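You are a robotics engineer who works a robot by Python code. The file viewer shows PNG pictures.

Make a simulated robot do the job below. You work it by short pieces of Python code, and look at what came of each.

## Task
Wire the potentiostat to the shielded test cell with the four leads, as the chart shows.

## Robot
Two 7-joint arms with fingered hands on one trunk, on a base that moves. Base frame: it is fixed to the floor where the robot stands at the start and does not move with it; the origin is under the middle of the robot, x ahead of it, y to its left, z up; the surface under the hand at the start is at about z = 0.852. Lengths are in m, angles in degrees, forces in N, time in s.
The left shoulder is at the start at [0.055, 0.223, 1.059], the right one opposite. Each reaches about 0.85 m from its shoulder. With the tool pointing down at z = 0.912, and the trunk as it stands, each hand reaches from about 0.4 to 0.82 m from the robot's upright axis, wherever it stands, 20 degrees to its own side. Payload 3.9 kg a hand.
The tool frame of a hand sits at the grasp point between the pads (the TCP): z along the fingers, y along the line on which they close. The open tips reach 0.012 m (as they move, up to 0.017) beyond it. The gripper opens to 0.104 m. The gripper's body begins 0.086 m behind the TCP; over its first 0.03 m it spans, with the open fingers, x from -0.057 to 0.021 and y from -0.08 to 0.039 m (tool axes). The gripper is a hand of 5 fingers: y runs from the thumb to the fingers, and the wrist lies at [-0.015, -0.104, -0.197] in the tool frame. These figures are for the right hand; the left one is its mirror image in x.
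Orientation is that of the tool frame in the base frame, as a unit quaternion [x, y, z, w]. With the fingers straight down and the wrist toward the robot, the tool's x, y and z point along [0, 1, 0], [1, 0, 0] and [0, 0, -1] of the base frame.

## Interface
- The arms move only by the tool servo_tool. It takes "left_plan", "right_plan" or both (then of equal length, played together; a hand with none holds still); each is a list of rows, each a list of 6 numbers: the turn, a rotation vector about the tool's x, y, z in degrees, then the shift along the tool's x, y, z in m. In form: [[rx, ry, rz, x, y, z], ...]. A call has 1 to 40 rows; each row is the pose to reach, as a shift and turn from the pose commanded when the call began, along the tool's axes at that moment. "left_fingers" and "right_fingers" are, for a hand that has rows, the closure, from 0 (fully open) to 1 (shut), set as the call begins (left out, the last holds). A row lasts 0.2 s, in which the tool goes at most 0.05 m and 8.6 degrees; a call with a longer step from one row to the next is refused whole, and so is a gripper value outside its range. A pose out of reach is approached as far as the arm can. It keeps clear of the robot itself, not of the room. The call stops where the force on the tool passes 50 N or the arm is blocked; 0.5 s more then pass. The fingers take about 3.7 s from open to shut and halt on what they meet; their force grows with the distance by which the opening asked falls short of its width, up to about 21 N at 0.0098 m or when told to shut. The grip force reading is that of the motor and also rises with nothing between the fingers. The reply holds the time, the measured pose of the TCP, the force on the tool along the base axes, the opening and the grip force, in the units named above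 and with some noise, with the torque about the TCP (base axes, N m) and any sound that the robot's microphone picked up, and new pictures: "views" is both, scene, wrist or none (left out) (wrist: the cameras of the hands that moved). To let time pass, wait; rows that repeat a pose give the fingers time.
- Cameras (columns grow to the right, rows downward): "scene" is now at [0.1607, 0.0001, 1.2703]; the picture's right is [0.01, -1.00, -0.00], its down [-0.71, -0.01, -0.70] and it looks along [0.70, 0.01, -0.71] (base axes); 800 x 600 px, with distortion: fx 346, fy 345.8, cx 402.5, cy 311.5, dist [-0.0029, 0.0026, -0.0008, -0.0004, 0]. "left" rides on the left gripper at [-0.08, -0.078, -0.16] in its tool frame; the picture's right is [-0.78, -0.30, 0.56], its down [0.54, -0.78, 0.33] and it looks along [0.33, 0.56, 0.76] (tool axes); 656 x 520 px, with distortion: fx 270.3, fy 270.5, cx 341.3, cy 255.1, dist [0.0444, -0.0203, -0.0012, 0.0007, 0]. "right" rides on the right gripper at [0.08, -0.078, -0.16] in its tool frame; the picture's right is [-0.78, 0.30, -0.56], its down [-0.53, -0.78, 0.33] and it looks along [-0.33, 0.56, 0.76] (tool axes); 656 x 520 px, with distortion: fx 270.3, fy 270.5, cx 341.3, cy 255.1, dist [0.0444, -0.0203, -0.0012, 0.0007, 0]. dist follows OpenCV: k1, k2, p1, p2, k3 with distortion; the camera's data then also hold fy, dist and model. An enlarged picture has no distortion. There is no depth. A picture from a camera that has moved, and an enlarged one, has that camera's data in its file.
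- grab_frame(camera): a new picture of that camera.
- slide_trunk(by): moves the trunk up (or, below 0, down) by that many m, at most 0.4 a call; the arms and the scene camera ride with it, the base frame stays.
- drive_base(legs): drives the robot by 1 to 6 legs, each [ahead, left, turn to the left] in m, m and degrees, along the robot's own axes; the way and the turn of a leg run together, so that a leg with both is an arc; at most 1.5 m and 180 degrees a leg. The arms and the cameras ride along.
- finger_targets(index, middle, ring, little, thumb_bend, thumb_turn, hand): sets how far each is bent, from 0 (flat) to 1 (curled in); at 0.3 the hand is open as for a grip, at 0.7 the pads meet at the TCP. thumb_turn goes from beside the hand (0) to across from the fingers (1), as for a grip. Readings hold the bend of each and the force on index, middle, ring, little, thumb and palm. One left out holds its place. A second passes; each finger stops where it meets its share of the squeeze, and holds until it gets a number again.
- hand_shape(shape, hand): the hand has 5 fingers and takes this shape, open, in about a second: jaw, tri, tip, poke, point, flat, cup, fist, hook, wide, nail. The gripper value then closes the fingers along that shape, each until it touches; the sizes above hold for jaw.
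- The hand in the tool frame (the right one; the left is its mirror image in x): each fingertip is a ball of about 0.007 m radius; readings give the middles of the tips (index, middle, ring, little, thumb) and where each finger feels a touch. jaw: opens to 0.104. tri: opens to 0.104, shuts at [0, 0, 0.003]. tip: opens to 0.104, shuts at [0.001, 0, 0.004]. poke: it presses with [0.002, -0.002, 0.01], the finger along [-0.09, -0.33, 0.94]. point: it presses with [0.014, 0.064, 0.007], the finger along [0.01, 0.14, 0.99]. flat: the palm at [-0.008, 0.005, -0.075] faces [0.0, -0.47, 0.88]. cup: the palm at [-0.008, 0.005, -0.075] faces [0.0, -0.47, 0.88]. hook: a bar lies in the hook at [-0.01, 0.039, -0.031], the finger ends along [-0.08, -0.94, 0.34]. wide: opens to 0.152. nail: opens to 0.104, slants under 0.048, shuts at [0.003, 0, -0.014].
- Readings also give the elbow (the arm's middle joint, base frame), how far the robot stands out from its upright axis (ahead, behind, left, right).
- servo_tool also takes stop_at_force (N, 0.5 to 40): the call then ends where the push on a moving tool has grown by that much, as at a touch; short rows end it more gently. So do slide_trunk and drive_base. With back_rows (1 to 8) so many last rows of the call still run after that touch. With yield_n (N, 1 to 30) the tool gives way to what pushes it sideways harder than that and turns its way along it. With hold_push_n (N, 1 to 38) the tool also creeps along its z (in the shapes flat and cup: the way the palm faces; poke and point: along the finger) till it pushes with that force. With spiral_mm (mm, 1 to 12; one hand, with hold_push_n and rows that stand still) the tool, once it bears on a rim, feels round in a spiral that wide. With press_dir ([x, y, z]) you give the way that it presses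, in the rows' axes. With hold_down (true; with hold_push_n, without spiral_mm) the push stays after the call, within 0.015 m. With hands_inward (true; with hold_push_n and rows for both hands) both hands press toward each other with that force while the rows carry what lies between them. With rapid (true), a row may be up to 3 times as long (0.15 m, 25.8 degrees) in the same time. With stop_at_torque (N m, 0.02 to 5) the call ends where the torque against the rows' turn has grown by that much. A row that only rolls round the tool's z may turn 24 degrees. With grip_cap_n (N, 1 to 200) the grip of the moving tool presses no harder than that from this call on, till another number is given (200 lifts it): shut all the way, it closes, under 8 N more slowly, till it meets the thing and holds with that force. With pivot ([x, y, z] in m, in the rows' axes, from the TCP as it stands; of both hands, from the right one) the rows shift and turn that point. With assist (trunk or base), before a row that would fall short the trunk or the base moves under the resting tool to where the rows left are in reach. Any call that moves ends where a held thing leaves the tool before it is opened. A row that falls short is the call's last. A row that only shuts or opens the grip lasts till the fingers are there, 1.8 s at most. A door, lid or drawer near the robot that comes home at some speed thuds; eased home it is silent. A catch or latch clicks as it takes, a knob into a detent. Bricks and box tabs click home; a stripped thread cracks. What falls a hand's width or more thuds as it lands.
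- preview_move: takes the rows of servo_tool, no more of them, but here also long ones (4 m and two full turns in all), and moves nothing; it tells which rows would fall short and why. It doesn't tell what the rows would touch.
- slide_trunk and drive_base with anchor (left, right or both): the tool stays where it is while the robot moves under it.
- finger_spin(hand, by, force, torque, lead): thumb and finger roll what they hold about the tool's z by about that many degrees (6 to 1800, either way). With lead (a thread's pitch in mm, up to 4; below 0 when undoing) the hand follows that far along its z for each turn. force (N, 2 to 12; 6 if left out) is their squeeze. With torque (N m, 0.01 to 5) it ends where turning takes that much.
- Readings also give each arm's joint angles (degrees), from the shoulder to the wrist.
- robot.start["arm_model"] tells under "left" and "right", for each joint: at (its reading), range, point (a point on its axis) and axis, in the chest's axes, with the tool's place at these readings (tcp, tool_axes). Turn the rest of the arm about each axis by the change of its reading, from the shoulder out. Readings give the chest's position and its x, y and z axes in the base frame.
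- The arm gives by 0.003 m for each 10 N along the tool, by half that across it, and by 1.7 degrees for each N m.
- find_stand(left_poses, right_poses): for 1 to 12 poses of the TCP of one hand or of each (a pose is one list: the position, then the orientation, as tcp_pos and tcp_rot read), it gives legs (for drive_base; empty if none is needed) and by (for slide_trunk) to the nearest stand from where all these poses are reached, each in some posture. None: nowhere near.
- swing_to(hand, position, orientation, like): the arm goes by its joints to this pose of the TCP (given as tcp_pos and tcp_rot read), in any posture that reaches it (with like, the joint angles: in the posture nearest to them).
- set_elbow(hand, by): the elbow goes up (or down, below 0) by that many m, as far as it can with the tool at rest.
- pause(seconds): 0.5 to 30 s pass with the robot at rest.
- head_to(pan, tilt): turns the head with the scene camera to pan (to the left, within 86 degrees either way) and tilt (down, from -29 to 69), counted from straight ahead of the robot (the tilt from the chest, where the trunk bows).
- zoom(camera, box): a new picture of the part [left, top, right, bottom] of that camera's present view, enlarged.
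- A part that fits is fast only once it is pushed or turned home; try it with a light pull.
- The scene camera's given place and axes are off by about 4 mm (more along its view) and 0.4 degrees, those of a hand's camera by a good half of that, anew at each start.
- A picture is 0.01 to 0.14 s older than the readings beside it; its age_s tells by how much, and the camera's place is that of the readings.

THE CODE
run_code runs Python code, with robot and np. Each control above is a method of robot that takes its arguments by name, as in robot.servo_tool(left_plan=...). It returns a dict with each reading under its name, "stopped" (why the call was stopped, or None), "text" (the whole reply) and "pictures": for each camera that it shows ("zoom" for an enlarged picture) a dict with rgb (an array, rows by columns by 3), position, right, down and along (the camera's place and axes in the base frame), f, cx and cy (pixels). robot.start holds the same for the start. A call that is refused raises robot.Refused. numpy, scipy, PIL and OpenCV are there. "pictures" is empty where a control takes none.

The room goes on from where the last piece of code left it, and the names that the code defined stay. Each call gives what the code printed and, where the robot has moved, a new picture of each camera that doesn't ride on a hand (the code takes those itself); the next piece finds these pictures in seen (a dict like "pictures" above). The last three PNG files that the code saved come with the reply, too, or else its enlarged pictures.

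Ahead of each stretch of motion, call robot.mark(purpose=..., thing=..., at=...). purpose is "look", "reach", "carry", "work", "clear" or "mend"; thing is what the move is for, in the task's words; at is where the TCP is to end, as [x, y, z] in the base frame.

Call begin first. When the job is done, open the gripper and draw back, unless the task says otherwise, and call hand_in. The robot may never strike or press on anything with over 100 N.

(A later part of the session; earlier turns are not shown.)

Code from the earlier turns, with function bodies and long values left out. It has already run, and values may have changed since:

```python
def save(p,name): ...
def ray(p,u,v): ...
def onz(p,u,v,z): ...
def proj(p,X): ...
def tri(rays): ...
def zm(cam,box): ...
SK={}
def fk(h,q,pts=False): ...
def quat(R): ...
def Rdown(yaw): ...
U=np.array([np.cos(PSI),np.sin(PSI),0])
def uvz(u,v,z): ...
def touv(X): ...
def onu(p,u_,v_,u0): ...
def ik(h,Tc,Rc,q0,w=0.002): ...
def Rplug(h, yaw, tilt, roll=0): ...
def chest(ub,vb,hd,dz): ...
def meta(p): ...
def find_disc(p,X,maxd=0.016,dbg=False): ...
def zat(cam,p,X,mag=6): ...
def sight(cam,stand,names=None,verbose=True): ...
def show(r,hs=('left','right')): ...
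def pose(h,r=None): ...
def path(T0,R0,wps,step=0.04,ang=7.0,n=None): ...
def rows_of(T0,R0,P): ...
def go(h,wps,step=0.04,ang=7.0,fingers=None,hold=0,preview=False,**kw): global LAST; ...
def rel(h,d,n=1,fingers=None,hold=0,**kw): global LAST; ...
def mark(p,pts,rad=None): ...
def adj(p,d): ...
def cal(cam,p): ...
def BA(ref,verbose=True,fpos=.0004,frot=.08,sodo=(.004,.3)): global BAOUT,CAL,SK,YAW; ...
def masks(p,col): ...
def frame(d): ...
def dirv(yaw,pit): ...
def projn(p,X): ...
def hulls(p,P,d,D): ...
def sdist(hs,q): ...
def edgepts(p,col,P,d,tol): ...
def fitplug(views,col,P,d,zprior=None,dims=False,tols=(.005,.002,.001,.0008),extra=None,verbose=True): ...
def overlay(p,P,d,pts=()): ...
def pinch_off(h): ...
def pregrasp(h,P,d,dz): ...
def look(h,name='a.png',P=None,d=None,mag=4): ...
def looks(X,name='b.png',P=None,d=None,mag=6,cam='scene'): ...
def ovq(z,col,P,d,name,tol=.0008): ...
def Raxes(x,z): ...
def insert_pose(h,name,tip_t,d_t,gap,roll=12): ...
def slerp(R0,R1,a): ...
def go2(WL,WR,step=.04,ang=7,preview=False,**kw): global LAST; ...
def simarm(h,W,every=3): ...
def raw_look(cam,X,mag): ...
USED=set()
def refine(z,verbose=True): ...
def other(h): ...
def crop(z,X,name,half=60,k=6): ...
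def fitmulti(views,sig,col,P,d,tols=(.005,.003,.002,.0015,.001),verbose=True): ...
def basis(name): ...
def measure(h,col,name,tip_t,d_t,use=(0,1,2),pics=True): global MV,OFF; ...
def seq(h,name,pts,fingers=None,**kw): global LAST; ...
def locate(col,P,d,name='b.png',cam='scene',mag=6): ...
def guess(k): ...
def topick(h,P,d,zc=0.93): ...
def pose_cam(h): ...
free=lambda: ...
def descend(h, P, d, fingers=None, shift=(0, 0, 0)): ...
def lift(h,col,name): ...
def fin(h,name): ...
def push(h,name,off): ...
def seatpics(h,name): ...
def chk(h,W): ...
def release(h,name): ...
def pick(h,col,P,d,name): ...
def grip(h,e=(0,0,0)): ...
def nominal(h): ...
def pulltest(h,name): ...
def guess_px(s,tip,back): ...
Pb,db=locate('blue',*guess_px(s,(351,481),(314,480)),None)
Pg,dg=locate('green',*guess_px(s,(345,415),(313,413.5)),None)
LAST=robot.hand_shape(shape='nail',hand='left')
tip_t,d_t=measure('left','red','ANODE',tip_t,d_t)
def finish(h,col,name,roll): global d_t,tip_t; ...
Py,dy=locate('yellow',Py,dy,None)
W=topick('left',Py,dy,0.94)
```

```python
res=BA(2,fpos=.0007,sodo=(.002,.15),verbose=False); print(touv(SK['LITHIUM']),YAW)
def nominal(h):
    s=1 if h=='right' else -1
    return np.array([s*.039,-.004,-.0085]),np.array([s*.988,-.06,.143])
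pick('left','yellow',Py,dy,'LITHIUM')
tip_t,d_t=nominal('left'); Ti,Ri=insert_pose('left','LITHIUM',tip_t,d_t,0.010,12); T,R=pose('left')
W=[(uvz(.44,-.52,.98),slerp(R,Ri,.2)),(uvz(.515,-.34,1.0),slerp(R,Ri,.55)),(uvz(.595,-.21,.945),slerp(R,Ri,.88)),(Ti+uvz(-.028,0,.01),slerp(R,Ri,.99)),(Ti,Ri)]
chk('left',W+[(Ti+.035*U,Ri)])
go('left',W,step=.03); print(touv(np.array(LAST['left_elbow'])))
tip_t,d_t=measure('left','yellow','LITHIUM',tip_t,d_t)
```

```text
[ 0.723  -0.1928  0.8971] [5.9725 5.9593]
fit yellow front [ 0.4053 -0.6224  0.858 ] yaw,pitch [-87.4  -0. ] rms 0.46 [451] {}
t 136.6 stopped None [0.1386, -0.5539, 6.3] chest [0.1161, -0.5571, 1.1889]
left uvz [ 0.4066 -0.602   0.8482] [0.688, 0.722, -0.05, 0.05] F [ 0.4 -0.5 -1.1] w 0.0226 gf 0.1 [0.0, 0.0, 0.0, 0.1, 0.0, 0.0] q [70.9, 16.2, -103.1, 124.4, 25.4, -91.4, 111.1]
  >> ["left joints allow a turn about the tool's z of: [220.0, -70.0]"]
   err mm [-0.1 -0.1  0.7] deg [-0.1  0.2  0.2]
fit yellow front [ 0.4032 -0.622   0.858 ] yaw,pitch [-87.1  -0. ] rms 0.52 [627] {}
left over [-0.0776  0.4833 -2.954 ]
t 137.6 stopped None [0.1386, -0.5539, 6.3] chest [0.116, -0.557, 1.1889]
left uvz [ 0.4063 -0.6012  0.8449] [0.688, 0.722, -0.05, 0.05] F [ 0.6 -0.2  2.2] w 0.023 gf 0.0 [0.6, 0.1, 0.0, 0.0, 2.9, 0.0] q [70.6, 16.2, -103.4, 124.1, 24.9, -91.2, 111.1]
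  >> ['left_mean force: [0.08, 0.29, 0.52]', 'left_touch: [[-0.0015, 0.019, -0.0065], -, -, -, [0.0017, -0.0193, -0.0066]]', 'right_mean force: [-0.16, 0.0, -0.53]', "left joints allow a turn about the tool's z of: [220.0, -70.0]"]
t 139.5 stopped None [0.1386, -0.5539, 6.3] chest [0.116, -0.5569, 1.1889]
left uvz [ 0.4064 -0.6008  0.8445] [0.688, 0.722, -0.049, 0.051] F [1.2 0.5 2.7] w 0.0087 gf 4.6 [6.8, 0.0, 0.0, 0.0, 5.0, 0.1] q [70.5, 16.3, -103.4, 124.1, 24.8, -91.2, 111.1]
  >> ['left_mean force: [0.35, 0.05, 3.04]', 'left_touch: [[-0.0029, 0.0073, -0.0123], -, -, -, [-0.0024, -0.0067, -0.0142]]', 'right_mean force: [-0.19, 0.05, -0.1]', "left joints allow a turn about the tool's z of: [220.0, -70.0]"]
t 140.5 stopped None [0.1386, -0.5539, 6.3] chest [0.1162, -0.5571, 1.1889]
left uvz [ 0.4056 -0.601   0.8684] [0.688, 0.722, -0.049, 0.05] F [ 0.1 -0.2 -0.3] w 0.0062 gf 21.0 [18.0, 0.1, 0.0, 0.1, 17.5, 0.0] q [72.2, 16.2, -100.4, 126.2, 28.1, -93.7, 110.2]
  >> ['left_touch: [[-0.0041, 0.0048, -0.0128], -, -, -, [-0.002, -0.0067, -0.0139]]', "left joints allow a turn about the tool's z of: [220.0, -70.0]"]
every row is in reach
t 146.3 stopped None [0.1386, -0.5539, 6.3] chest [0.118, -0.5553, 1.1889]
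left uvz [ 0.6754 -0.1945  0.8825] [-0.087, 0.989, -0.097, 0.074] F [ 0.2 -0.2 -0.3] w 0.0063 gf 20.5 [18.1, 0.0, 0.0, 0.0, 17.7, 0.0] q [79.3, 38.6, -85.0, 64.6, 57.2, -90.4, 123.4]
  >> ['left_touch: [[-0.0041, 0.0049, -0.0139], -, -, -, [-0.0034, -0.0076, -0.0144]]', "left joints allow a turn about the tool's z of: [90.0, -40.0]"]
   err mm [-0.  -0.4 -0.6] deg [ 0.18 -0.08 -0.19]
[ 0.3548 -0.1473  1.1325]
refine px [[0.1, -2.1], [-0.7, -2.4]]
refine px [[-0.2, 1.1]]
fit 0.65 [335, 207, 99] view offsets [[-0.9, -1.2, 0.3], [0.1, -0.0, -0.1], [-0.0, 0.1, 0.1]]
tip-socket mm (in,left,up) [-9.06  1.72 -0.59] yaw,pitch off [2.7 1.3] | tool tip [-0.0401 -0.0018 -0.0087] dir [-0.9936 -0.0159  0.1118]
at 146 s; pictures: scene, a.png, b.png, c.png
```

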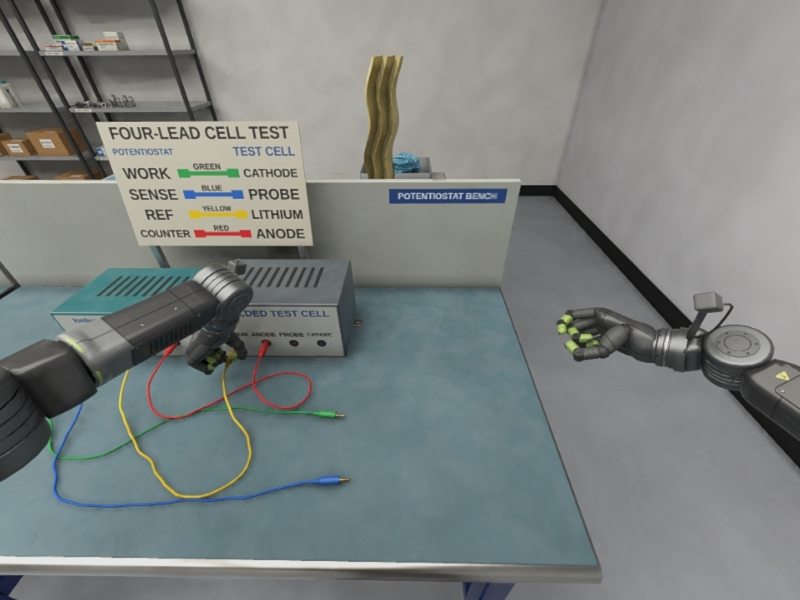

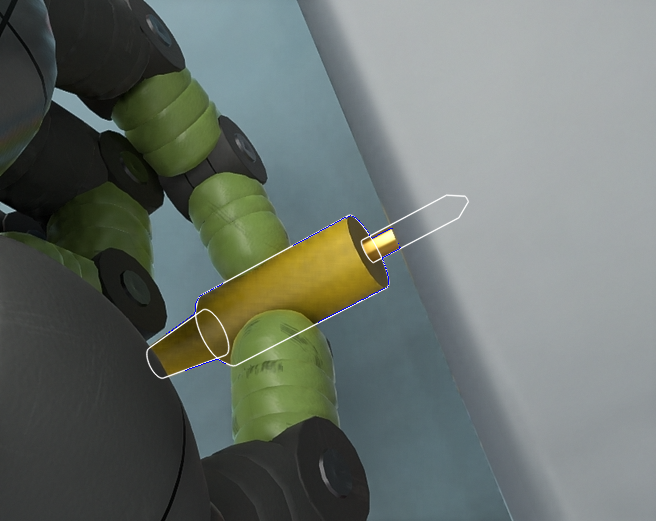

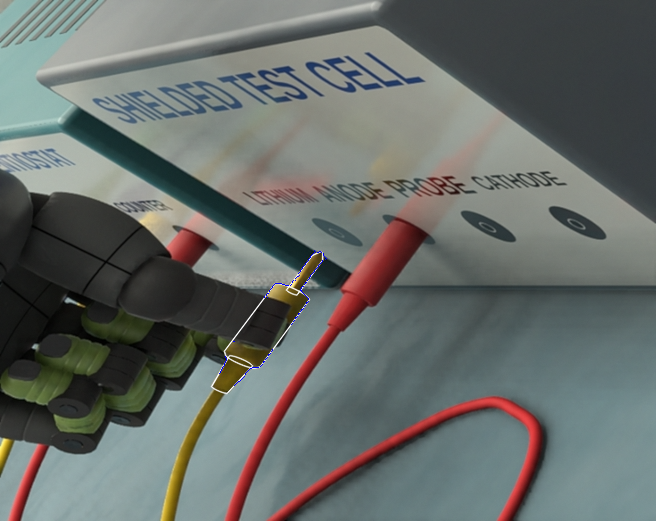

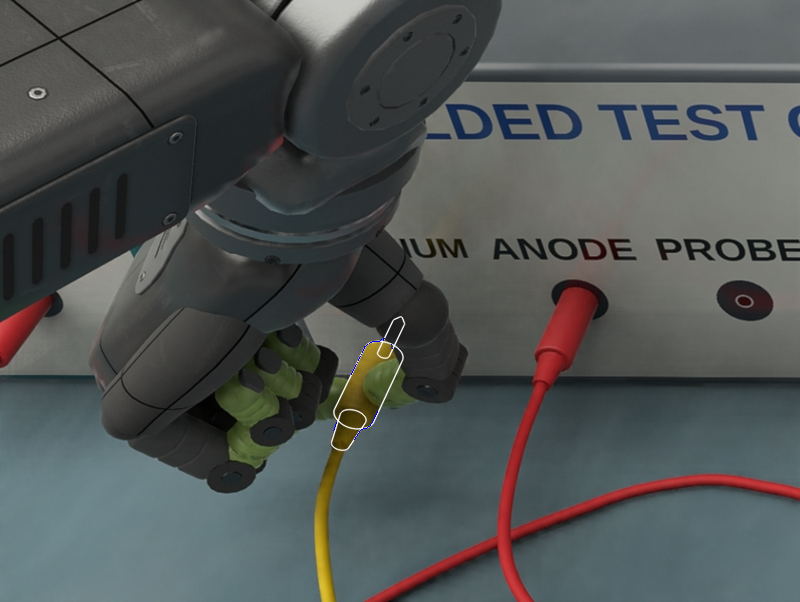

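```python
def pulltest(h,name):
    b=fin(h,name)/2.2+1.9
    seq(h,name,[[-x*b/1000,0,0] for x in(.45,.8,1,1,1,1)]); print('pull',-fin(h,name))
    if -fin(h,name)<0.8:
        seq(h,name,[[-(2.5+fin(h,name))/2500,0,0]]*4); print('pull',-fin(h,name))
finish('left','yellow','LITHIUM',12)
```

```text
t 147.2 stopped None [0.1386, -0.5539, 6.3] chest [0.1183, -0.5553, 1.1889]
left uvz [ 0.6801 -0.1942  0.8839] [-0.064, 0.991, -0.102, 0.059] F [-0.2  0.7 -0.4] w 0.0063 gf 21.4 [18.1, 0.1, 0.1, 0.0, 17.7, 0.0] q [79.8, 37.4, -84.8, 61.7, 58.0, -89.9, 118.5]
  >> ['left_touch: [[-0.0043, 0.005, -0.0138], -, -, -, [-0.0042, -0.0069, -0.014]]', "left joints allow a turn about the tool's z of: [90.0, -30.0]"]
   err mm [ 0.   0.3 -0.1] deg [-0.12  0.12 -0.17]
refine px [[-0.0, -2.6], [-0.4, -2.6]]
refine px [[0.1, 1.0]]
fit 0.65 [115, 206, 93] view offsets [[-0.7, -1.4, 0.1], [0.1, -0.0, -0.1], [-0.0, 0.1, 0.1]]
tip-socket mm (in,left,up) [-3.27  0.13  0.03] yaw,pitch off [ 0.2 -0.4] | tool tip [-0.0408 -0.002  -0.0088] dir [-0.9933 -0.0088  0.1151]
t 148.5 stopped None [0.1386, -0.5539, 6.3] chest [0.1177, -0.5554, 1.1889]
left uvz [ 0.6891 -0.1951  0.8836] [-0.065, 0.991, -0.102, 0.059] F [-2.   1.   0.5] w 0.0063 gf 20.8 [18.3, 0.1, 0.0, 0.0, 17.9, 0.0] q [80.0, 35.6, -84.6, 58.0, 57.9, -89.1, 116.9]
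  >> ['left_touch: [[-0.0043, 0.0056, -0.0132], -, -, -, [-0.0037, -0.0067, -0.0128]]', "left joints allow a turn about the tool's z of: [90.0, -30.0]"]
   moved [ 9.1 -0.9 -0.3]
entry force 2.0055931764581723
t 150.7 stopped None [0.1385, -0.5539, 6.3] chest [0.1139, -0.5552, 1.1875]
left uvz [ 0.7029 -0.1951  0.8835] [-0.067, 0.991, -0.103, 0.059] F [-15.3   0.7   1.2] w 0.0062 gf 21.5 [19.0, 0.0, 0.0, 0.0, 18.7, 0.1] q [80.3, 31.4, -84.3, 50.0, 57.5, -87.6, 113.7]
  >> ['left_mean force: [-14.92, -0.68, 1.11]', 'left_touch: [[-0.0037, 0.0058, -0.0142], -, -, -, [-0.0022, -0.0074, -0.0137]]', 'right_mean force: [-0.43, 0.01, 0.15]', "left joints allow a turn about the tool's z of: [90.0, -20.0]", 'heard: snap']
   moved [13.8 -0.  -0.1]
push force 14.909969180824593
True
t 152.2 stopped None [0.1387, -0.5539, 6.3] chest [0.1164, -0.5548, 1.1881]
left uvz [ 0.7011 -0.1945  0.8836] [-0.067, 0.991, -0.103, 0.059] F [-0.9 -0.4  1.1] w 0.0062 gf 21.4 [19.0, 0.0, 0.0, 0.0, 18.4, 0.0] q [80.2, 32.7, -84.1, 52.7, 57.3, -88.3, 114.8]
  >> ['left_mean force: [-1.3, 0.36, 0.8]', 'left_touch: [[-0.0042, 0.0046, -0.0123], -, -, -, [-0.004, -0.0075, -0.0144]]', 'right_mean force: [-0.12, -0.03, 0.28]', "left joints allow a turn about the tool's z of: [90.0, -20.0]"]
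   moved [-1.7  0.6  0.1]
pull -1.255598449920334
t 153.1 stopped None [0.1386, -0.5539, 6.3] chest [0.1184, -0.5559, 1.1885]
left uvz [ 0.701  -0.1956  0.8833] [-0.065, 0.991, -0.102, 0.059] F [ 4.   1.1 -0.6] w 0.0063 gf 21.0 [19.8, 0.0, 0.1, 0.1, 17.9, 0.0] q [80.1, 33.1, -84.0, 53.6, 57.3, -88.5, 115.2]
  >> ['left_mean force: [3.33, 1.58, 0.26]', 'left_touch: [[-0.0034, 0.0046, -0.0128], -, -, -, [-0.0037, -0.0064, -0.0141]]', 'right_mean force: [-0.01, -0.11, 0.13]', "left joints allow a turn about the tool's z of: [90.0, -20.0]"]
   moved [-0.1 -1.1 -0.3]
pull 3.476043813522167
at 153 s; pictures: scene, c.png, a.png, b.png
```

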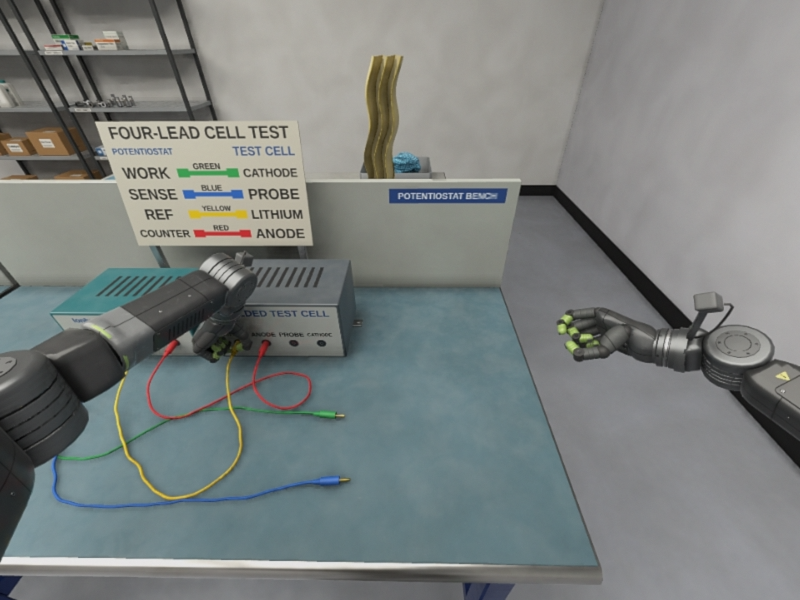

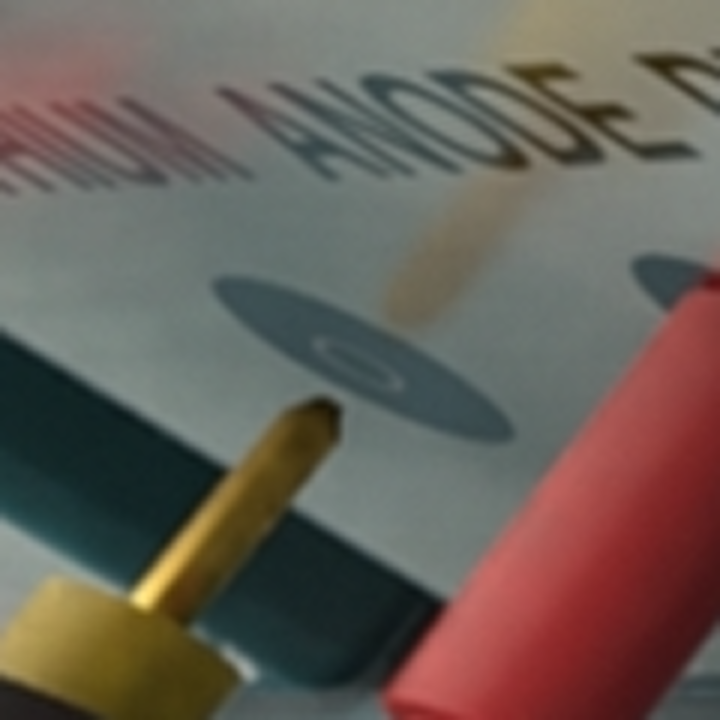

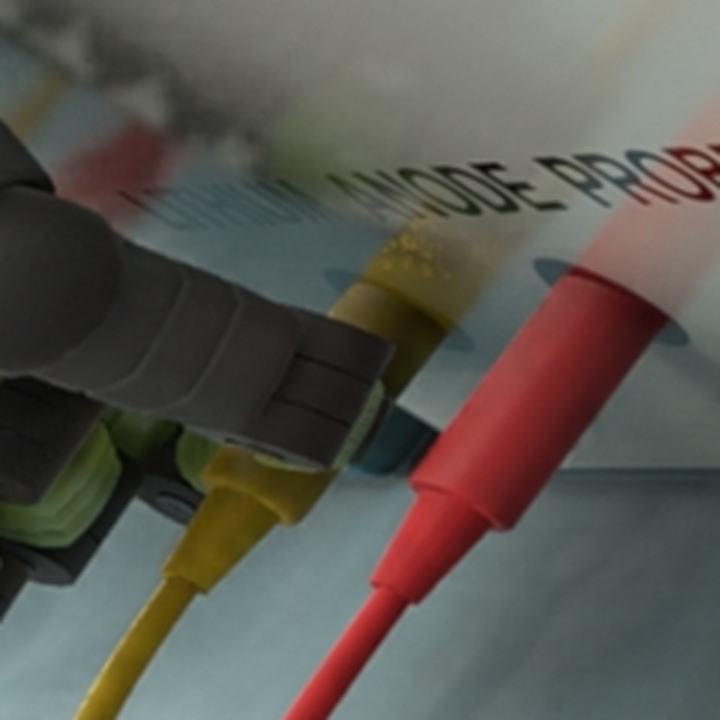

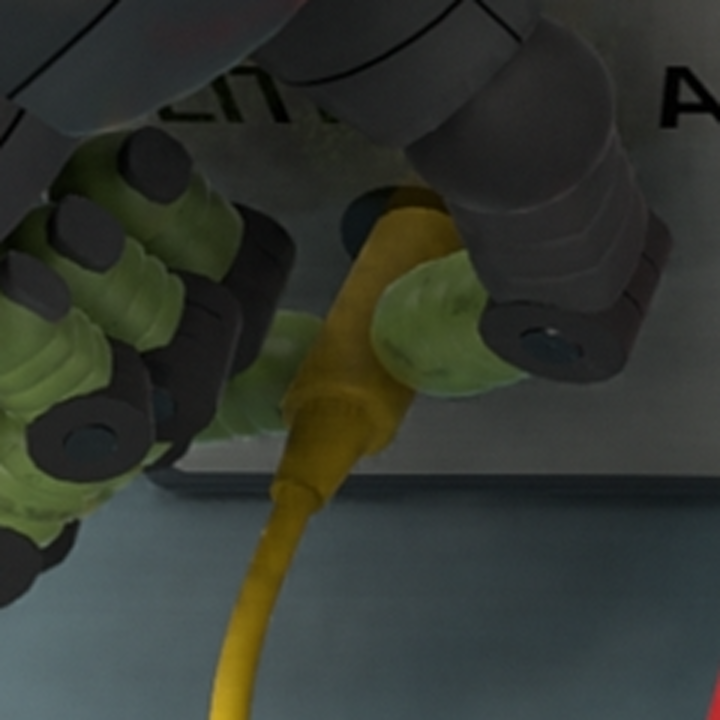

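```python
USED.add('LITHIUM')
Pb,db=locate('blue',Pb,db,None)
W=topick('left',Pb,db,0.94); chk('left',W+[pregrasp('left',Pb,db,0)])
release('left','LITHIUM')
robot.mark(purpose='reach',thing='blue lead, test cell plug',at=list(pregrasp('left',Pb,db,0)[0]))
go('left',W); print(touv(np.array(LAST['left_elbow'])))
Pq,dq=locate('blue',Pb,db,'a.png','left',4)
zc=looks(SK['ANODE']-.03*U,'c.png',cam='right')
```

```text
fit blue front [ 0.4477 -0.4522  0.858 ] yaw,pitch [-79.4  -0. ] rms 0.67 [464] {}
every row is in reach
t 154.2 stopped None [0.1386, -0.554, 6.3] chest [0.1171, -0.5569, 1.1875]
left uvz [ 0.7003 -0.1946  0.8822] [-0.067, 0.991, -0.102, 0.058] F [0.2 0.7 0.4] w 0.0234 gf 0.1 [0.0, 0.0, 0.0, 0.1, 0.0, 0.0] q [80.0, 32.7, -84.1, 53.0, 57.3, -88.4, 115.1]
  >> ['left_mean force: [0.33, 0.64, 0.65]', 'right_mean force: [0.21, -0.05, -0.01]', "left joints allow a turn about the tool's z of: [90.0, -20.0]"]
   moved [-0.7  1.  -1.1]
t 158.2 stopped None [0.1386, -0.5539, 6.3] chest [0.1161, -0.556, 1.1882]
left uvz [ 0.4457 -0.4327  0.8821] [0.638, 0.767, -0.043, 0.055] F [-0.1 -0.9  0. ] w 0.0208 gf 0.1 [0.0, 0.0, 0.0, 0.0, 0.1, 0.0] q [74.9, 49.8, -98.7, 136.6, 28.5, -80.3, 101.4]
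  >> ["left joints allow a turn about the tool's z of: [60.0, -80.0]"]
   err mm [-1.  -0.   1.6] deg [ 0.02 -0.24 -0.04]
[ 0.3073 -0.099   1.1173]
fit blue front [ 0.4485 -0.4515  0.858 ] yaw,pitch [-79.2  -0. ] rms 0.44 [461] {}
at 158 s; pictures: scene, a.png, c.png
```

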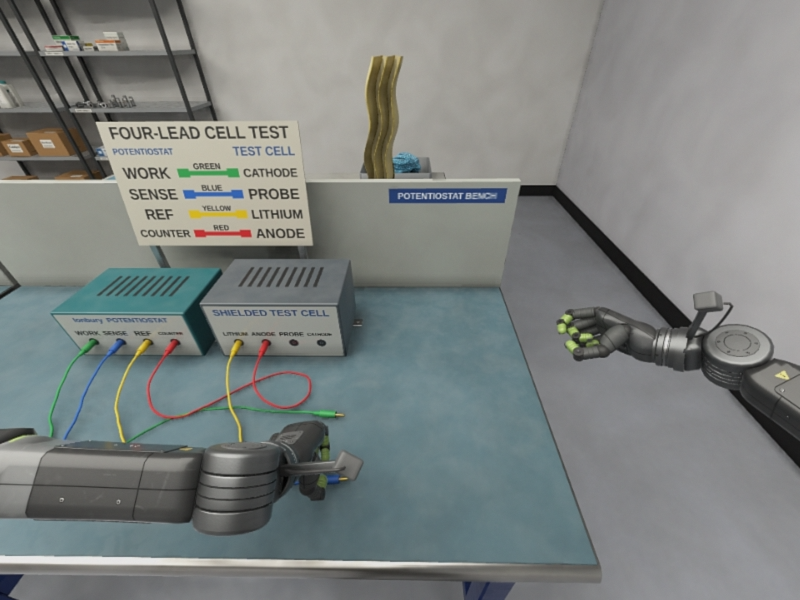

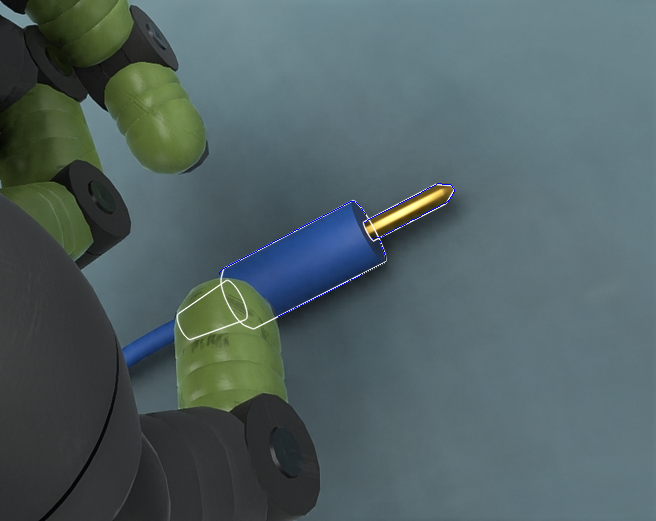

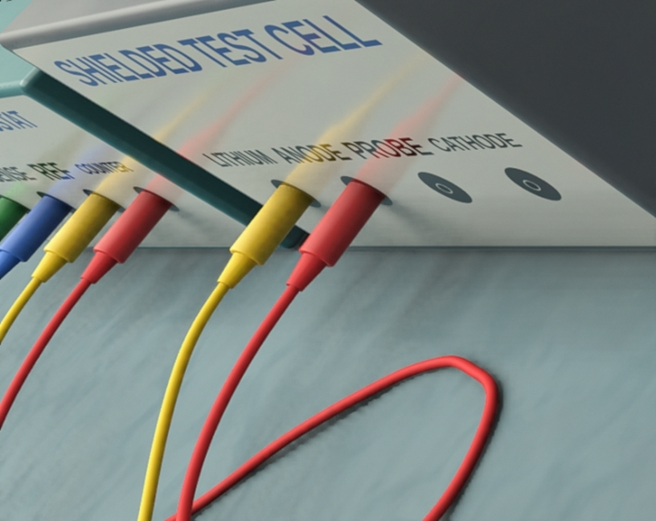

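```python
def nominal(h):
    s=1 if h=='right' else -1
    return np.array([s*.0398,-.003,-.0085]),np.array([s*.99,-.04,.13])
pick('left','blue',Pb,db,'PROBE')
tip_t,d_t=nominal('left'); Ti,Ri=insert_pose('left','PROBE',tip_t,d_t,0.010,5); T,R=pose('left')
W=[(uvz(.52,-.36,.94),slerp(R,Ri,.5)),(Ti+uvz(-.03,-.003,.01),slerp(R,Ri,.98)),(Ti,Ri)]
chk('left',W+[(Ti+.035*U,Ri)])
go('left',W,step=.03); print(touv(np.array(LAST['left_elbow'])))
tip_t,d_t=measure('left','blue','PROBE',tip_t,d_t)
```

```text
fit blue front [ 0.4485 -0.4515  0.858 ] yaw,pitch [-79.2  -0. ] rms 0.45 [458] {}
t 159.4 stopped None [0.1386, -0.5539, 6.3] chest [0.1161, -0.5559, 1.1882]
left uvz [ 0.4472 -0.431   0.8447] [0.637, 0.767, -0.043, 0.055] F [1.  0.1 0.1] w 0.0208 gf 0.1 [0.0, 0.0, 0.0, 0.1, 0.0, 0.0] q [69.8, 49.3, -100.6, 132.9, 22.1, -77.2, 102.0]
  >> ["left joints allow a turn about the tool's z of: [70.0, -80.0]"]
   err mm [ 0.7  0.1 -2.8] deg [ 0.01 -0.24 -0.24]
fit blue front [ 0.4479 -0.4532  0.858 ] yaw,pitch [-79.2  -0. ] rms 0.69 [654] {}
left over [-0.1488 -0.0282 -3.4258]
t 160.7 stopped None [0.1386, -0.5539, 6.3] chest [0.1158, -0.5561, 1.1883]
left uvz [ 0.4477 -0.4329  0.8451] [0.637, 0.768, -0.046, 0.052] F [-0.6  1.3  3.3] w 0.0219 gf 0.3 [1.3, 0.0, 0.0, 0.0, 2.0, 0.0] q [69.8, 49.2, -100.5, 132.7, 22.6, -77.0, 101.9]
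  >> ['left_mean force: [0.05, 0.43, 3.12]', 'left_touch: [[-0.0007, 0.0176, -0.0069], -, -, -, [0.002, -0.0202, -0.0081]]', 'right_mean force: [0.02, 0.11, -0.07]', "left joints allow a turn about the tool's z of: [70.0, -80.0]"]
t 162.5 stopped None [0.1386, -0.5539, 6.3] chest [0.1158, -0.5561, 1.1883]
left uvz [ 0.4468 -0.4312  0.8444] [0.637, 0.768, -0.045, 0.053] F [ 1.1 -0.4  3.8] w 0.0094 gf 4.9 [7.0, 0.0, 0.1, 0.1, 5.7, 0.0] q [69.7, 49.2, -100.5, 132.5, 22.4, -76.8, 101.8]
  >> ['left_mean force: [0.05, 0.35, 2.73]', 'left_touch: [[-0.0029, 0.0072, -0.0118], -, -, -, [-0.0019, -0.0069, -0.0135]]', 'right_mean force: [-0.49, -0.27, -0.12]', "left joints allow a turn about the tool's z of: [70.0, -80.0]"]
t 164.4 stopped None [0.1386, -0.5539, 6.3] chest [0.1162, -0.5559, 1.1882]
left uvz [ 0.4486 -0.4321  0.866 ] [0.637, 0.768, -0.046, 0.052] F [-0.1 -0.3 -0.2] w 0.0068 gf 20.4 [18.3, 0.0, 0.0, 0.0, 17.9, 0.0] q [71.8, 49.7, -98.2, 134.5, 26.4, -78.9, 100.5]
  >> ['left_touch: [[-0.0026, 0.0052, -0.0141], -, -, -, [-0.0026, -0.0072, -0.0152]]', "left joints allow a turn about the tool's z of: [60.0, -80.0]"]
every row is in reach
t 168.3 stopped None [0.1386, -0.5539, 6.3] chest [0.1169, -0.5564, 1.1883]
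left uvz [ 0.6742 -0.3101  0.8837] [-0.076, 0.994, -0.035, 0.067] F [-0.3 -0.4  0.3] w 0.0068 gf 20.6 [18.3, 0.1, 0.0, 0.0, 17.9, 0.1] q [77.2, 24.0, -82.3, 65.1, 48.9, -103.1, 133.0]
  >> ['left_touch: [[-0.0023, 0.005, -0.0132], -, -, -, [-0.002, -0.007, -0.015]]', "left joints allow a turn about the tool's z of: [110.0, -50.0]"]
   err mm [-0.8  2.6  0.3] deg [ 0.41 -0.07  0.2 ]
[ 0.3954 -0.2213  1.1106]
refine px [[-2.1, 0.5], [-2.3, 0.4]]
refine px [[-0.1, 1.1]]
fit 0.81 [378, 174, 106] view offsets [[-1.5, 0.3, -0.4], [0.1, -0.0, 0.1], [-0.0, -0.0, -0.0]]
tip-socket mm (in,left,up) [-10.55   3.27   0.99] yaw,pitch off [ 1.3 -0.8] | tool tip [-0.0402 -0.0024 -0.0092] dir [-0.9895 -0.0188  0.1431]
at 168 s; pictures: scene, a.png, b.png, c.png
```

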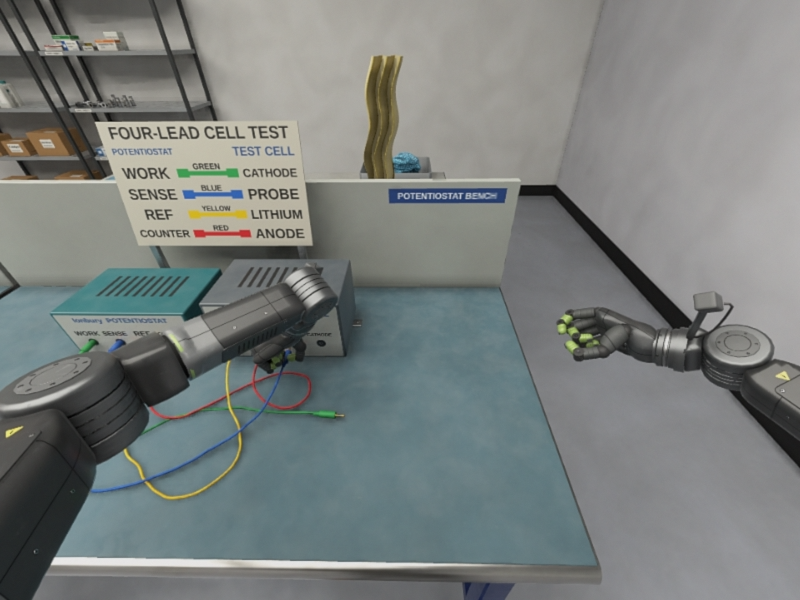

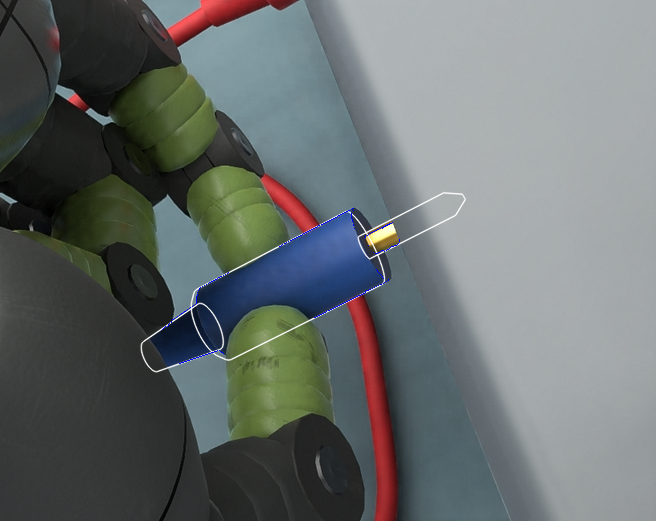

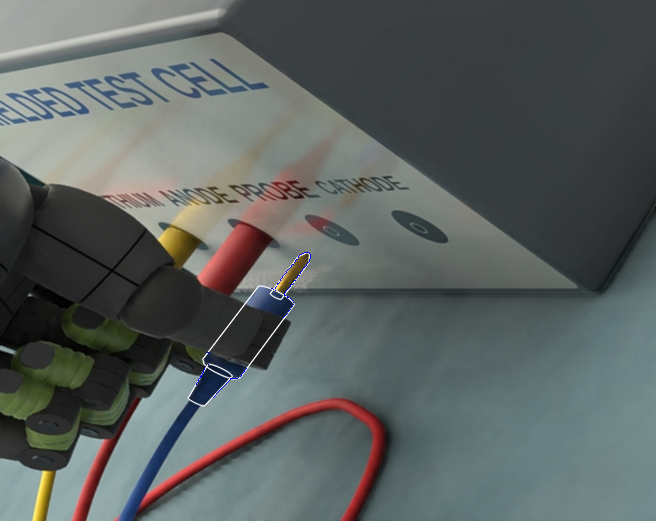

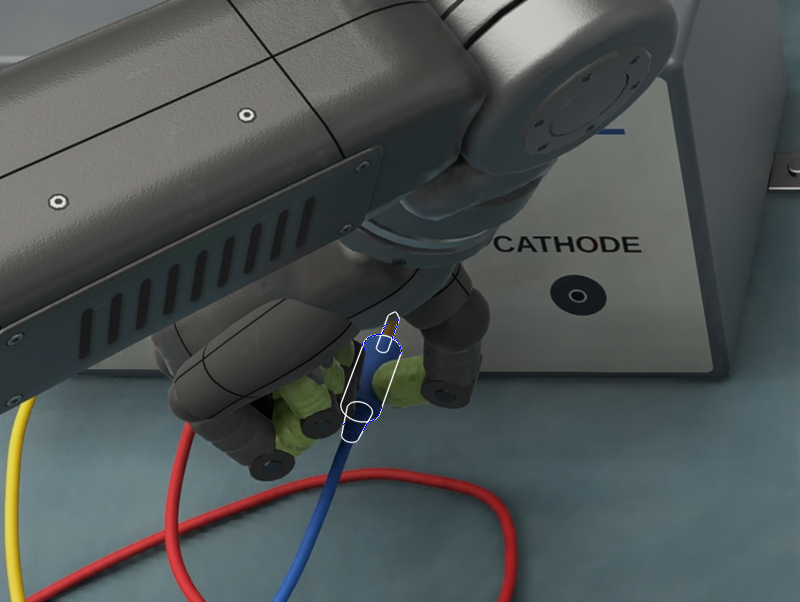

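```python
def pulltest(h,name):
    b=fin(h,name)/2.2+2.3
    seq(h,name,[[-x*b/1000,0,0] for x in(.45,.8,1,1,1,1)]); print('pull',-fin(h,name))
    if -fin(h,name)<0.8:
        seq(h,name,[[-(2.5+fin(h,name))/2500,0,0]]*4); print('pull',-fin(h,name))
finish('left','blue','PROBE',5)
Pg,dg=locate('green',Pg,dg,'c.png')
```

```text
t 169.1 stopped None [0.1386, -0.5539, 6.3] chest [0.1168, -0.5563, 1.1883]
left uvz [ 0.6809 -0.3143  0.8827] [-0.065, 0.995, -0.04, 0.071] F [-0.9 -1.4  0.9] w 0.0068 gf 20.8 [18.3, 0.0, 0.1, 0.0, 17.9, 0.0] q [77.1, 23.6, -82.2, 64.2, 48.4, -101.4, 132.0]
  >> ['left_touch: [[-0.003, 0.005, -0.0147], -, -, -, [-0.002, -0.0073, -0.0148]]', "left joints allow a turn about the tool's z of: [110.0, -40.0]"]
   err mm [-0.1 -1.7  0.5] deg [-0.1   0.29  0.06]
refine px [[-2.1, 0.4], [-2.2, 0.4]]
refine px [[0.2, 1.2]]
fit 0.66 [191, 168, 107] view offsets [[-1.2, -1.6, -0.3], [0.1, -0.0, -0.0], [-0.0, 0.1, 0.0]]
tip-socket mm (in,left,up) [-4.39 -0.95 -0.2 ] yaw,pitch off [ 0.5 -0.3] | tool tip [-0.0398 -0.0017 -0.0088] dir [-0.9897 -0.0112  0.1429]
t 170.2 stopped None [0.1386, -0.5539, 6.3] chest [0.1166, -0.5563, 1.1883]
left uvz [ 0.6903 -0.3132  0.8829] [-0.065, 0.995, -0.041, 0.071] F [-1.2 -0.2  0.2] w 0.0068 gf 22.1 [18.5, 0.0, 0.0, 0.1, 17.8, 0.0] q [77.4, 22.1, -82.1, 60.9, 48.2, -100.3, 130.4]
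  >> ['left_touch: [[-0.0023, 0.0048, -0.014], -, -, -, [-0.0013, -0.0075, -0.0146]]', "left joints allow a turn about the tool's z of: [110.0, -40.0]"]
   moved [9.5 1.  0.2]
entry force 1.2246617757912446
t 172.4 stopped None [0.1385, -0.5539, 6.3] chest [0.1142, -0.5562, 1.1886]
left uvz [ 0.7055 -0.3135  0.8834] [-0.067, 0.994, -0.041, 0.072] F [-16.8   0.5   1.2] w 0.0066 gf 20.9 [18.8, 0.0, 0.1, 0.1, 17.8, 0.0] q [78.1, 18.5, -82.0, 52.7, 47.5, -97.9, 127.0]
  >> ['left_mean force: [-17.06, -0.55, 1.3]', 'left_touch: [[-0.0024, 0.0059, -0.0141], -, -, -, [-0.0005, -0.0072, -0.014]]', 'right_mean force: [-0.04, -0.07, 0.19]', "left joints allow a turn about the tool's z of: [110.0, -20.0]", 'heard: snap']
   moved [15.2 -0.4  0.5]
push force 17.024907325590142
True
t 174.0 stopped None [0.1387, -0.5539, 6.3] chest [0.1171, -0.5559, 1.1878]
left uvz [ 0.7036 -0.314   0.8839] [-0.064, 0.994, -0.041, 0.073] F [1.9 1.2 0.4] w 0.0064 gf 20.8 [18.9, 0.0, 0.0, 0.1, 18.2, 0.0] q [77.8, 19.9, -81.7, 56.0, 47.4, -98.9, 128.0]
  >> ['left_mean force: [0.38, 1.45, 1.45]', 'left_touch: [[-0.0032, 0.005, -0.014], -, -, -, [-0.0024, -0.0069, -0.0141]]', 'right_mean force: [0.25, -0.07, -0.05]', "left joints allow a turn about the tool's z of: [110.0, -30.0]"]
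   moved [-2.  -0.5  0.5]
pull 0.5284891711974158
t 174.8 stopped None [0.1386, -0.5539, 6.3] chest [0.1173, -0.556, 1.1878]
left uvz [ 0.7036 -0.3141  0.8839] [-0.064, 0.994, -0.041, 0.072] F [3.4 0.7 0.2] w 0.0064 gf 21.2 [18.9, 0.0, 0.0, 0.1, 18.1, 0.0] q [77.8, 20.0, -81.6, 56.0, 47.5, -98.9, 128.0]
  >> ['left_mean force: [3.22, 0.89, 0.84]', 'left_touch: [[-0.0029, 0.0054, -0.0144], -, -, -, [-0.0029, -0.0071, -0.014]]', 'right_mean force: [-0.03, -0.23, -0.28]', "left joints allow a turn about the tool's z of: [110.0, -30.0]"]
   moved [-0.  -0.1  0. ]
pull 3.2950006851530502
fit green front [ 0.5692 -0.4255  0.858 ] yaw,pitch [-88.6  -0. ] rms 0.68 [374] {}
at 175 s; pictures: scene, a.png, b.png, c.png
```

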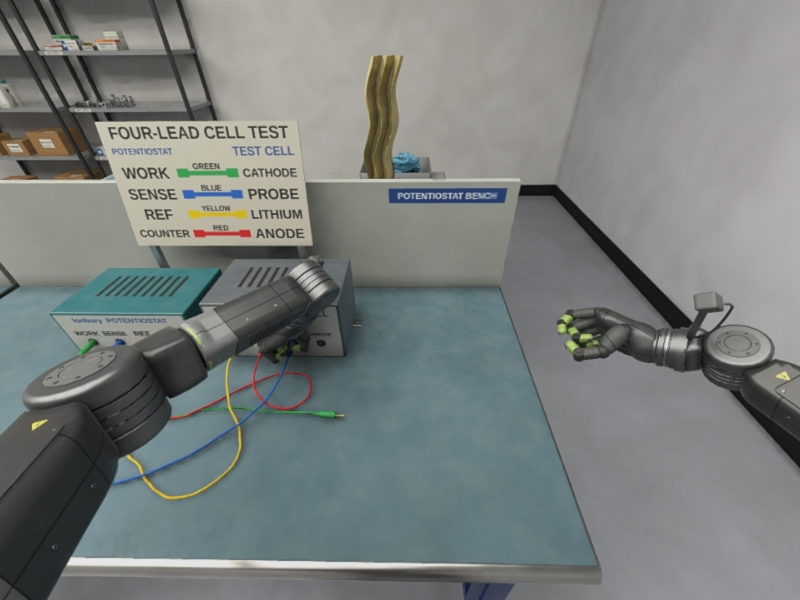

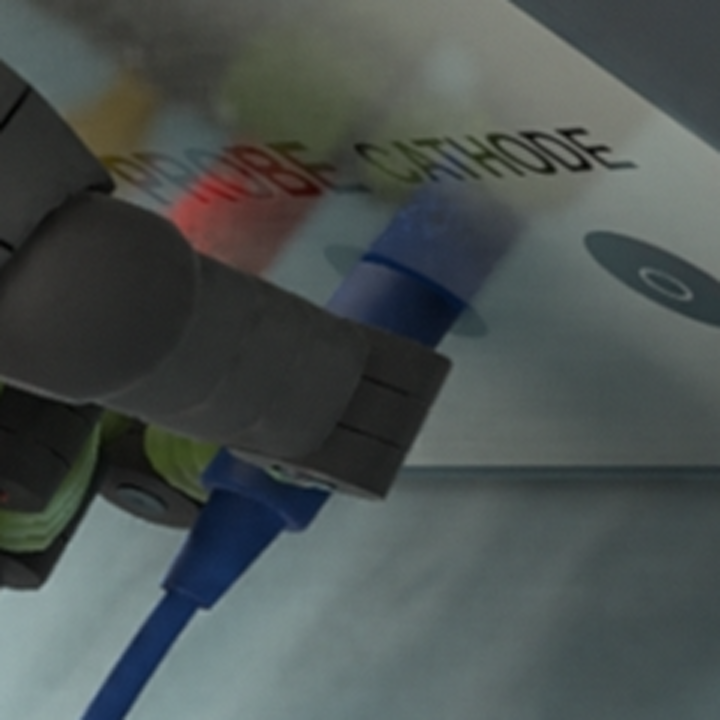

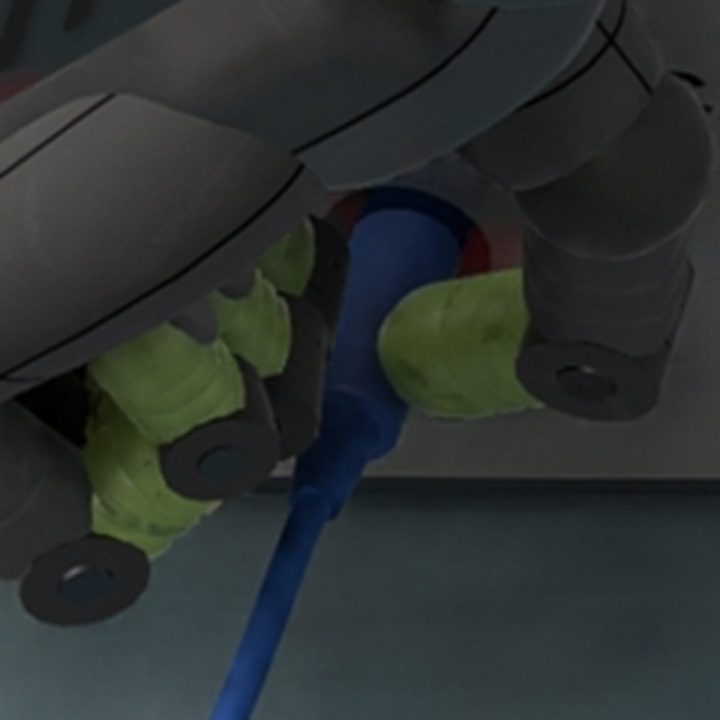

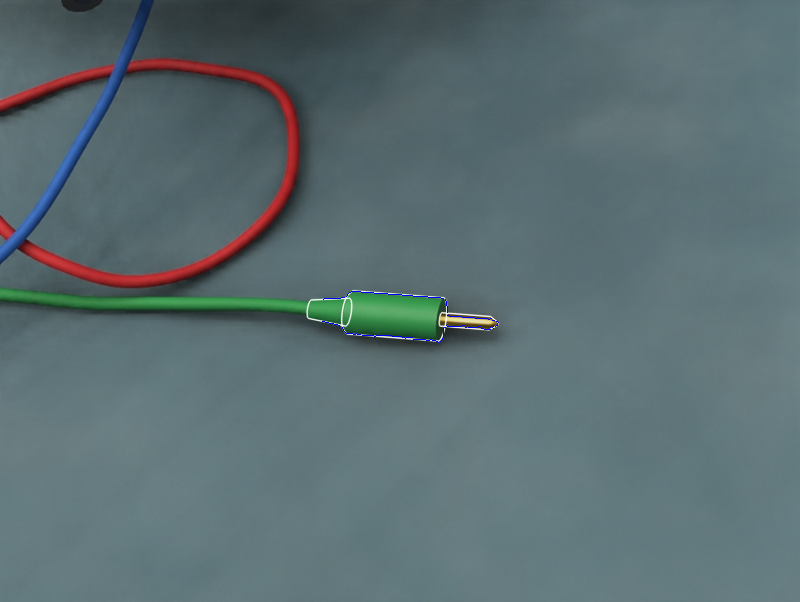

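```python
USED.add('PROBE')
W=topick('left',Pg,dg,0.925); W[1]=(W[1][0]-0.015*U,W[1][1]); chk('left',W+[pregrasp('left',Pg,dg,0)])
release('left','PROBE')
robot.mark(purpose='reach',thing='green lead, test cell plug',at=list(pregrasp('left',Pg,dg,0)[0]))
go('left',W); assert LAST['stopped'] is None
pick('left','green',Pg,dg,'CATHODE')
tip_t,d_t=np.array([-.04,-.0022,-.0088]),np.array([-.99,-.02,.135])
Ti,Ri=insert_pose('left','CATHODE',tip_t,d_t,0.009,6); T,R=pose('left')
W=[(uvz(.60,-.385,.90),slerp(R,Ri,.55)),(Ti+uvz(-.025,0,.007),slerp(R,Ri,.97)),(Ti,Ri)]
chk('left',W+[(Ti+.035*U,Ri)])
go('left',W,step=.03); print(touv(np.array(LAST['left_elbow'])))
tip_t,d_t=measure('left','green','CATHODE',tip_t,d_t)
```

```text
every row is in reach
t 176.1 stopped None [0.1386, -0.5539, 6.3] chest [0.1168, -0.5561, 1.1878]
left uvz [ 0.7012 -0.3138  0.8834] [-0.065, 0.994, -0.04, 0.072] F [0.1 0.3 0.4] w 0.0227 gf 0.1 [0.0, 0.0, 0.0, 0.1, 0.1, 0.1] q [77.7, 19.9, -81.7, 55.9, 47.4, -98.9, 128.0]
  >> ['left_mean force: [0.74, 0.35, 0.19]', 'right_mean force: [0.1, 0.25, 0.09]', "left joints allow a turn about the tool's z of: [110.0, -30.0]"]
   moved [-2.4  0.3 -0.5]
t 180.1 stopped None [0.1386, -0.5539, 6.3] chest [0.1165, -0.5548, 1.1896]
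left uvz [ 0.573  -0.4046  0.879 ] [0.697, 0.713, -0.049, 0.052] F [-0.9  0.1  0. ] w 0.0219 gf 0.0 [0.0, 0.0, 0.0, 0.0, 0.1, 0.1] q [76.5, 49.8, -92.3, 110.8, 43.5, -57.0, 72.3]
  >> ["left joints allow a turn about the tool's z of: [30.0, -130.0]"]
   err mm [ 1.7  1.5 -1.5] deg [-0.21 -0.13 -0.09]
fit green front [ 0.569 -0.425  0.858] yaw,pitch [-88.5  -0. ] rms 0.45 [472] {}
t 182.0 stopped None [0.1386, -0.5539, 6.3] chest [0.1161, -0.556, 1.1882]
left uvz [ 0.5692 -0.4047  0.849 ] [0.697, 0.714, -0.049, 0.052] F [ 0.8 -0.1 -0.5] w 0.0219 gf 0.0 [0.0, 0.1, 0.0, 0.1, 0.0, 0.0] q [73.9, 48.9, -94.4, 109.3, 39.1, -54.4, 74.9]
  >> ["left joints allow a turn about the tool's z of: [30.0, -130.0]"]
   err mm [-3.   0.6  1.5] deg [-0.2  -0.13 -0.14]
fit green front [ 0.5683 -0.4259  0.858 ] yaw,pitch [-88.6  -0. ] rms 0.61 [630] {}
left over [ 2.2448  0.5026 -6.836 ]
t 183.0 stopped None [0.1386, -0.5539, 6.3] chest [0.1161, -0.5561, 1.1882]
left uvz [ 0.5728 -0.4061  0.8465] [0.697, 0.714, -0.049, 0.052] F [ 0.3 -0.2  1.2] w 0.0219 gf 0.1 [0.8, 0.0, 0.0, 0.0, 0.9, 0.1] q [73.5, 48.6, -94.5, 108.5, 38.9, -53.9, 74.7]
  >> ['left_mean force: [0.06, 0.32, 0.01]', 'left_touch: [[-0.0004, 0.0189, -0.0063], -, -, -, [0.0023, -0.0202, -0.0069]]', 'right_mean force: [-0.04, -0.09, -0.29]', "left joints allow a turn about the tool's z of: [30.0, -130.0]"]
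t 184.8 stopped None [0.1386, -0.5539, 6.3] chest [0.1158, -0.5561, 1.1882]
left uvz [ 0.5717 -0.4056  0.8453] [0.696, 0.714, -0.049, 0.052] F [-0.3  0.8  3.2] w 0.008 gf 5.5 [5.9, 0.0, 0.0, 0.0, 5.0, 0.1] q [73.4, 48.6, -94.4, 108.4, 38.7, -53.8, 74.8]
  >> ['left_mean force: [0.37, 0.11, 2.35]', 'left_touch: [[-0.0045, 0.0062, -0.0115], -, -, -, [-0.0023, -0.0084, -0.0134]]', 'right_mean force: [-0.05, 0.15, -0.02]', "left joints allow a turn about the tool's z of: [30.0, -130.0]"]
t 185.9 stopped None [0.1386, -0.5539, 6.3] chest [0.1161, -0.556, 1.1882]
left uvz [ 0.5714 -0.4055  0.8663] [0.697, 0.714, -0.05, 0.051] F [0.3 0.1 0.4] w 0.0061 gf 21.6 [18.3, 0.1, 0.0, 0.0, 18.2, 0.1] q [75.5, 49.4, -93.2, 110.2, 41.7, -56.0, 73.4]
  >> ['left_touch: [[-0.0039, 0.0048, -0.013], -, -, -, [-0.0036, -0.008, -0.0138]]', "left joints allow a turn about the tool's z of: [30.0, -130.0]"]
every row is in reach
t 190.0 stopped None [0.1386, -0.5539, 6.3] chest [0.1183, -0.557, 1.1888]
left uvz [ 0.6769 -0.3729  0.8844] [-0.064, 0.995, -0.045, 0.069] F [-0.9  0.2 -0.6] w 0.0057 gf 21.1 [18.3, 0.0, 0.0, 0.1, 17.9, 0.1] q [76.2, 16.7, -79.8, 62.3, 47.0, -105.3, 134.7]
  >> ['left_touch: [[-0.0027, 0.0052, -0.0128], -, -, -, [-0.0031, -0.0076, -0.0142]]', "left joints allow a turn about the tool's z of: [120.0, -40.0]"]
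   err mm [0.6 0.2 1.5] deg [ 0.35  0.06 -0.13]
[ 0.4031 -0.2613  1.1078]
refine px [[-1.4, 2.1]]
refine px []
fit 0.77 [347, 190, 79] view offsets [[-0.6, -0.9, -0.6], [0.1, 0.0, 0.1], [-0.1, 0.0, -0.1]]
tip-socket mm (in,left,up) [-9.63 -1.93  1.82] yaw,pitch off [-2.8  0.1] | tool tip [-0.0387 -0.0041 -0.0092] dir [-0.9883 -0.0665  0.1374]
at 190 s; pictures: scene, a.png, b.png, c.png
```

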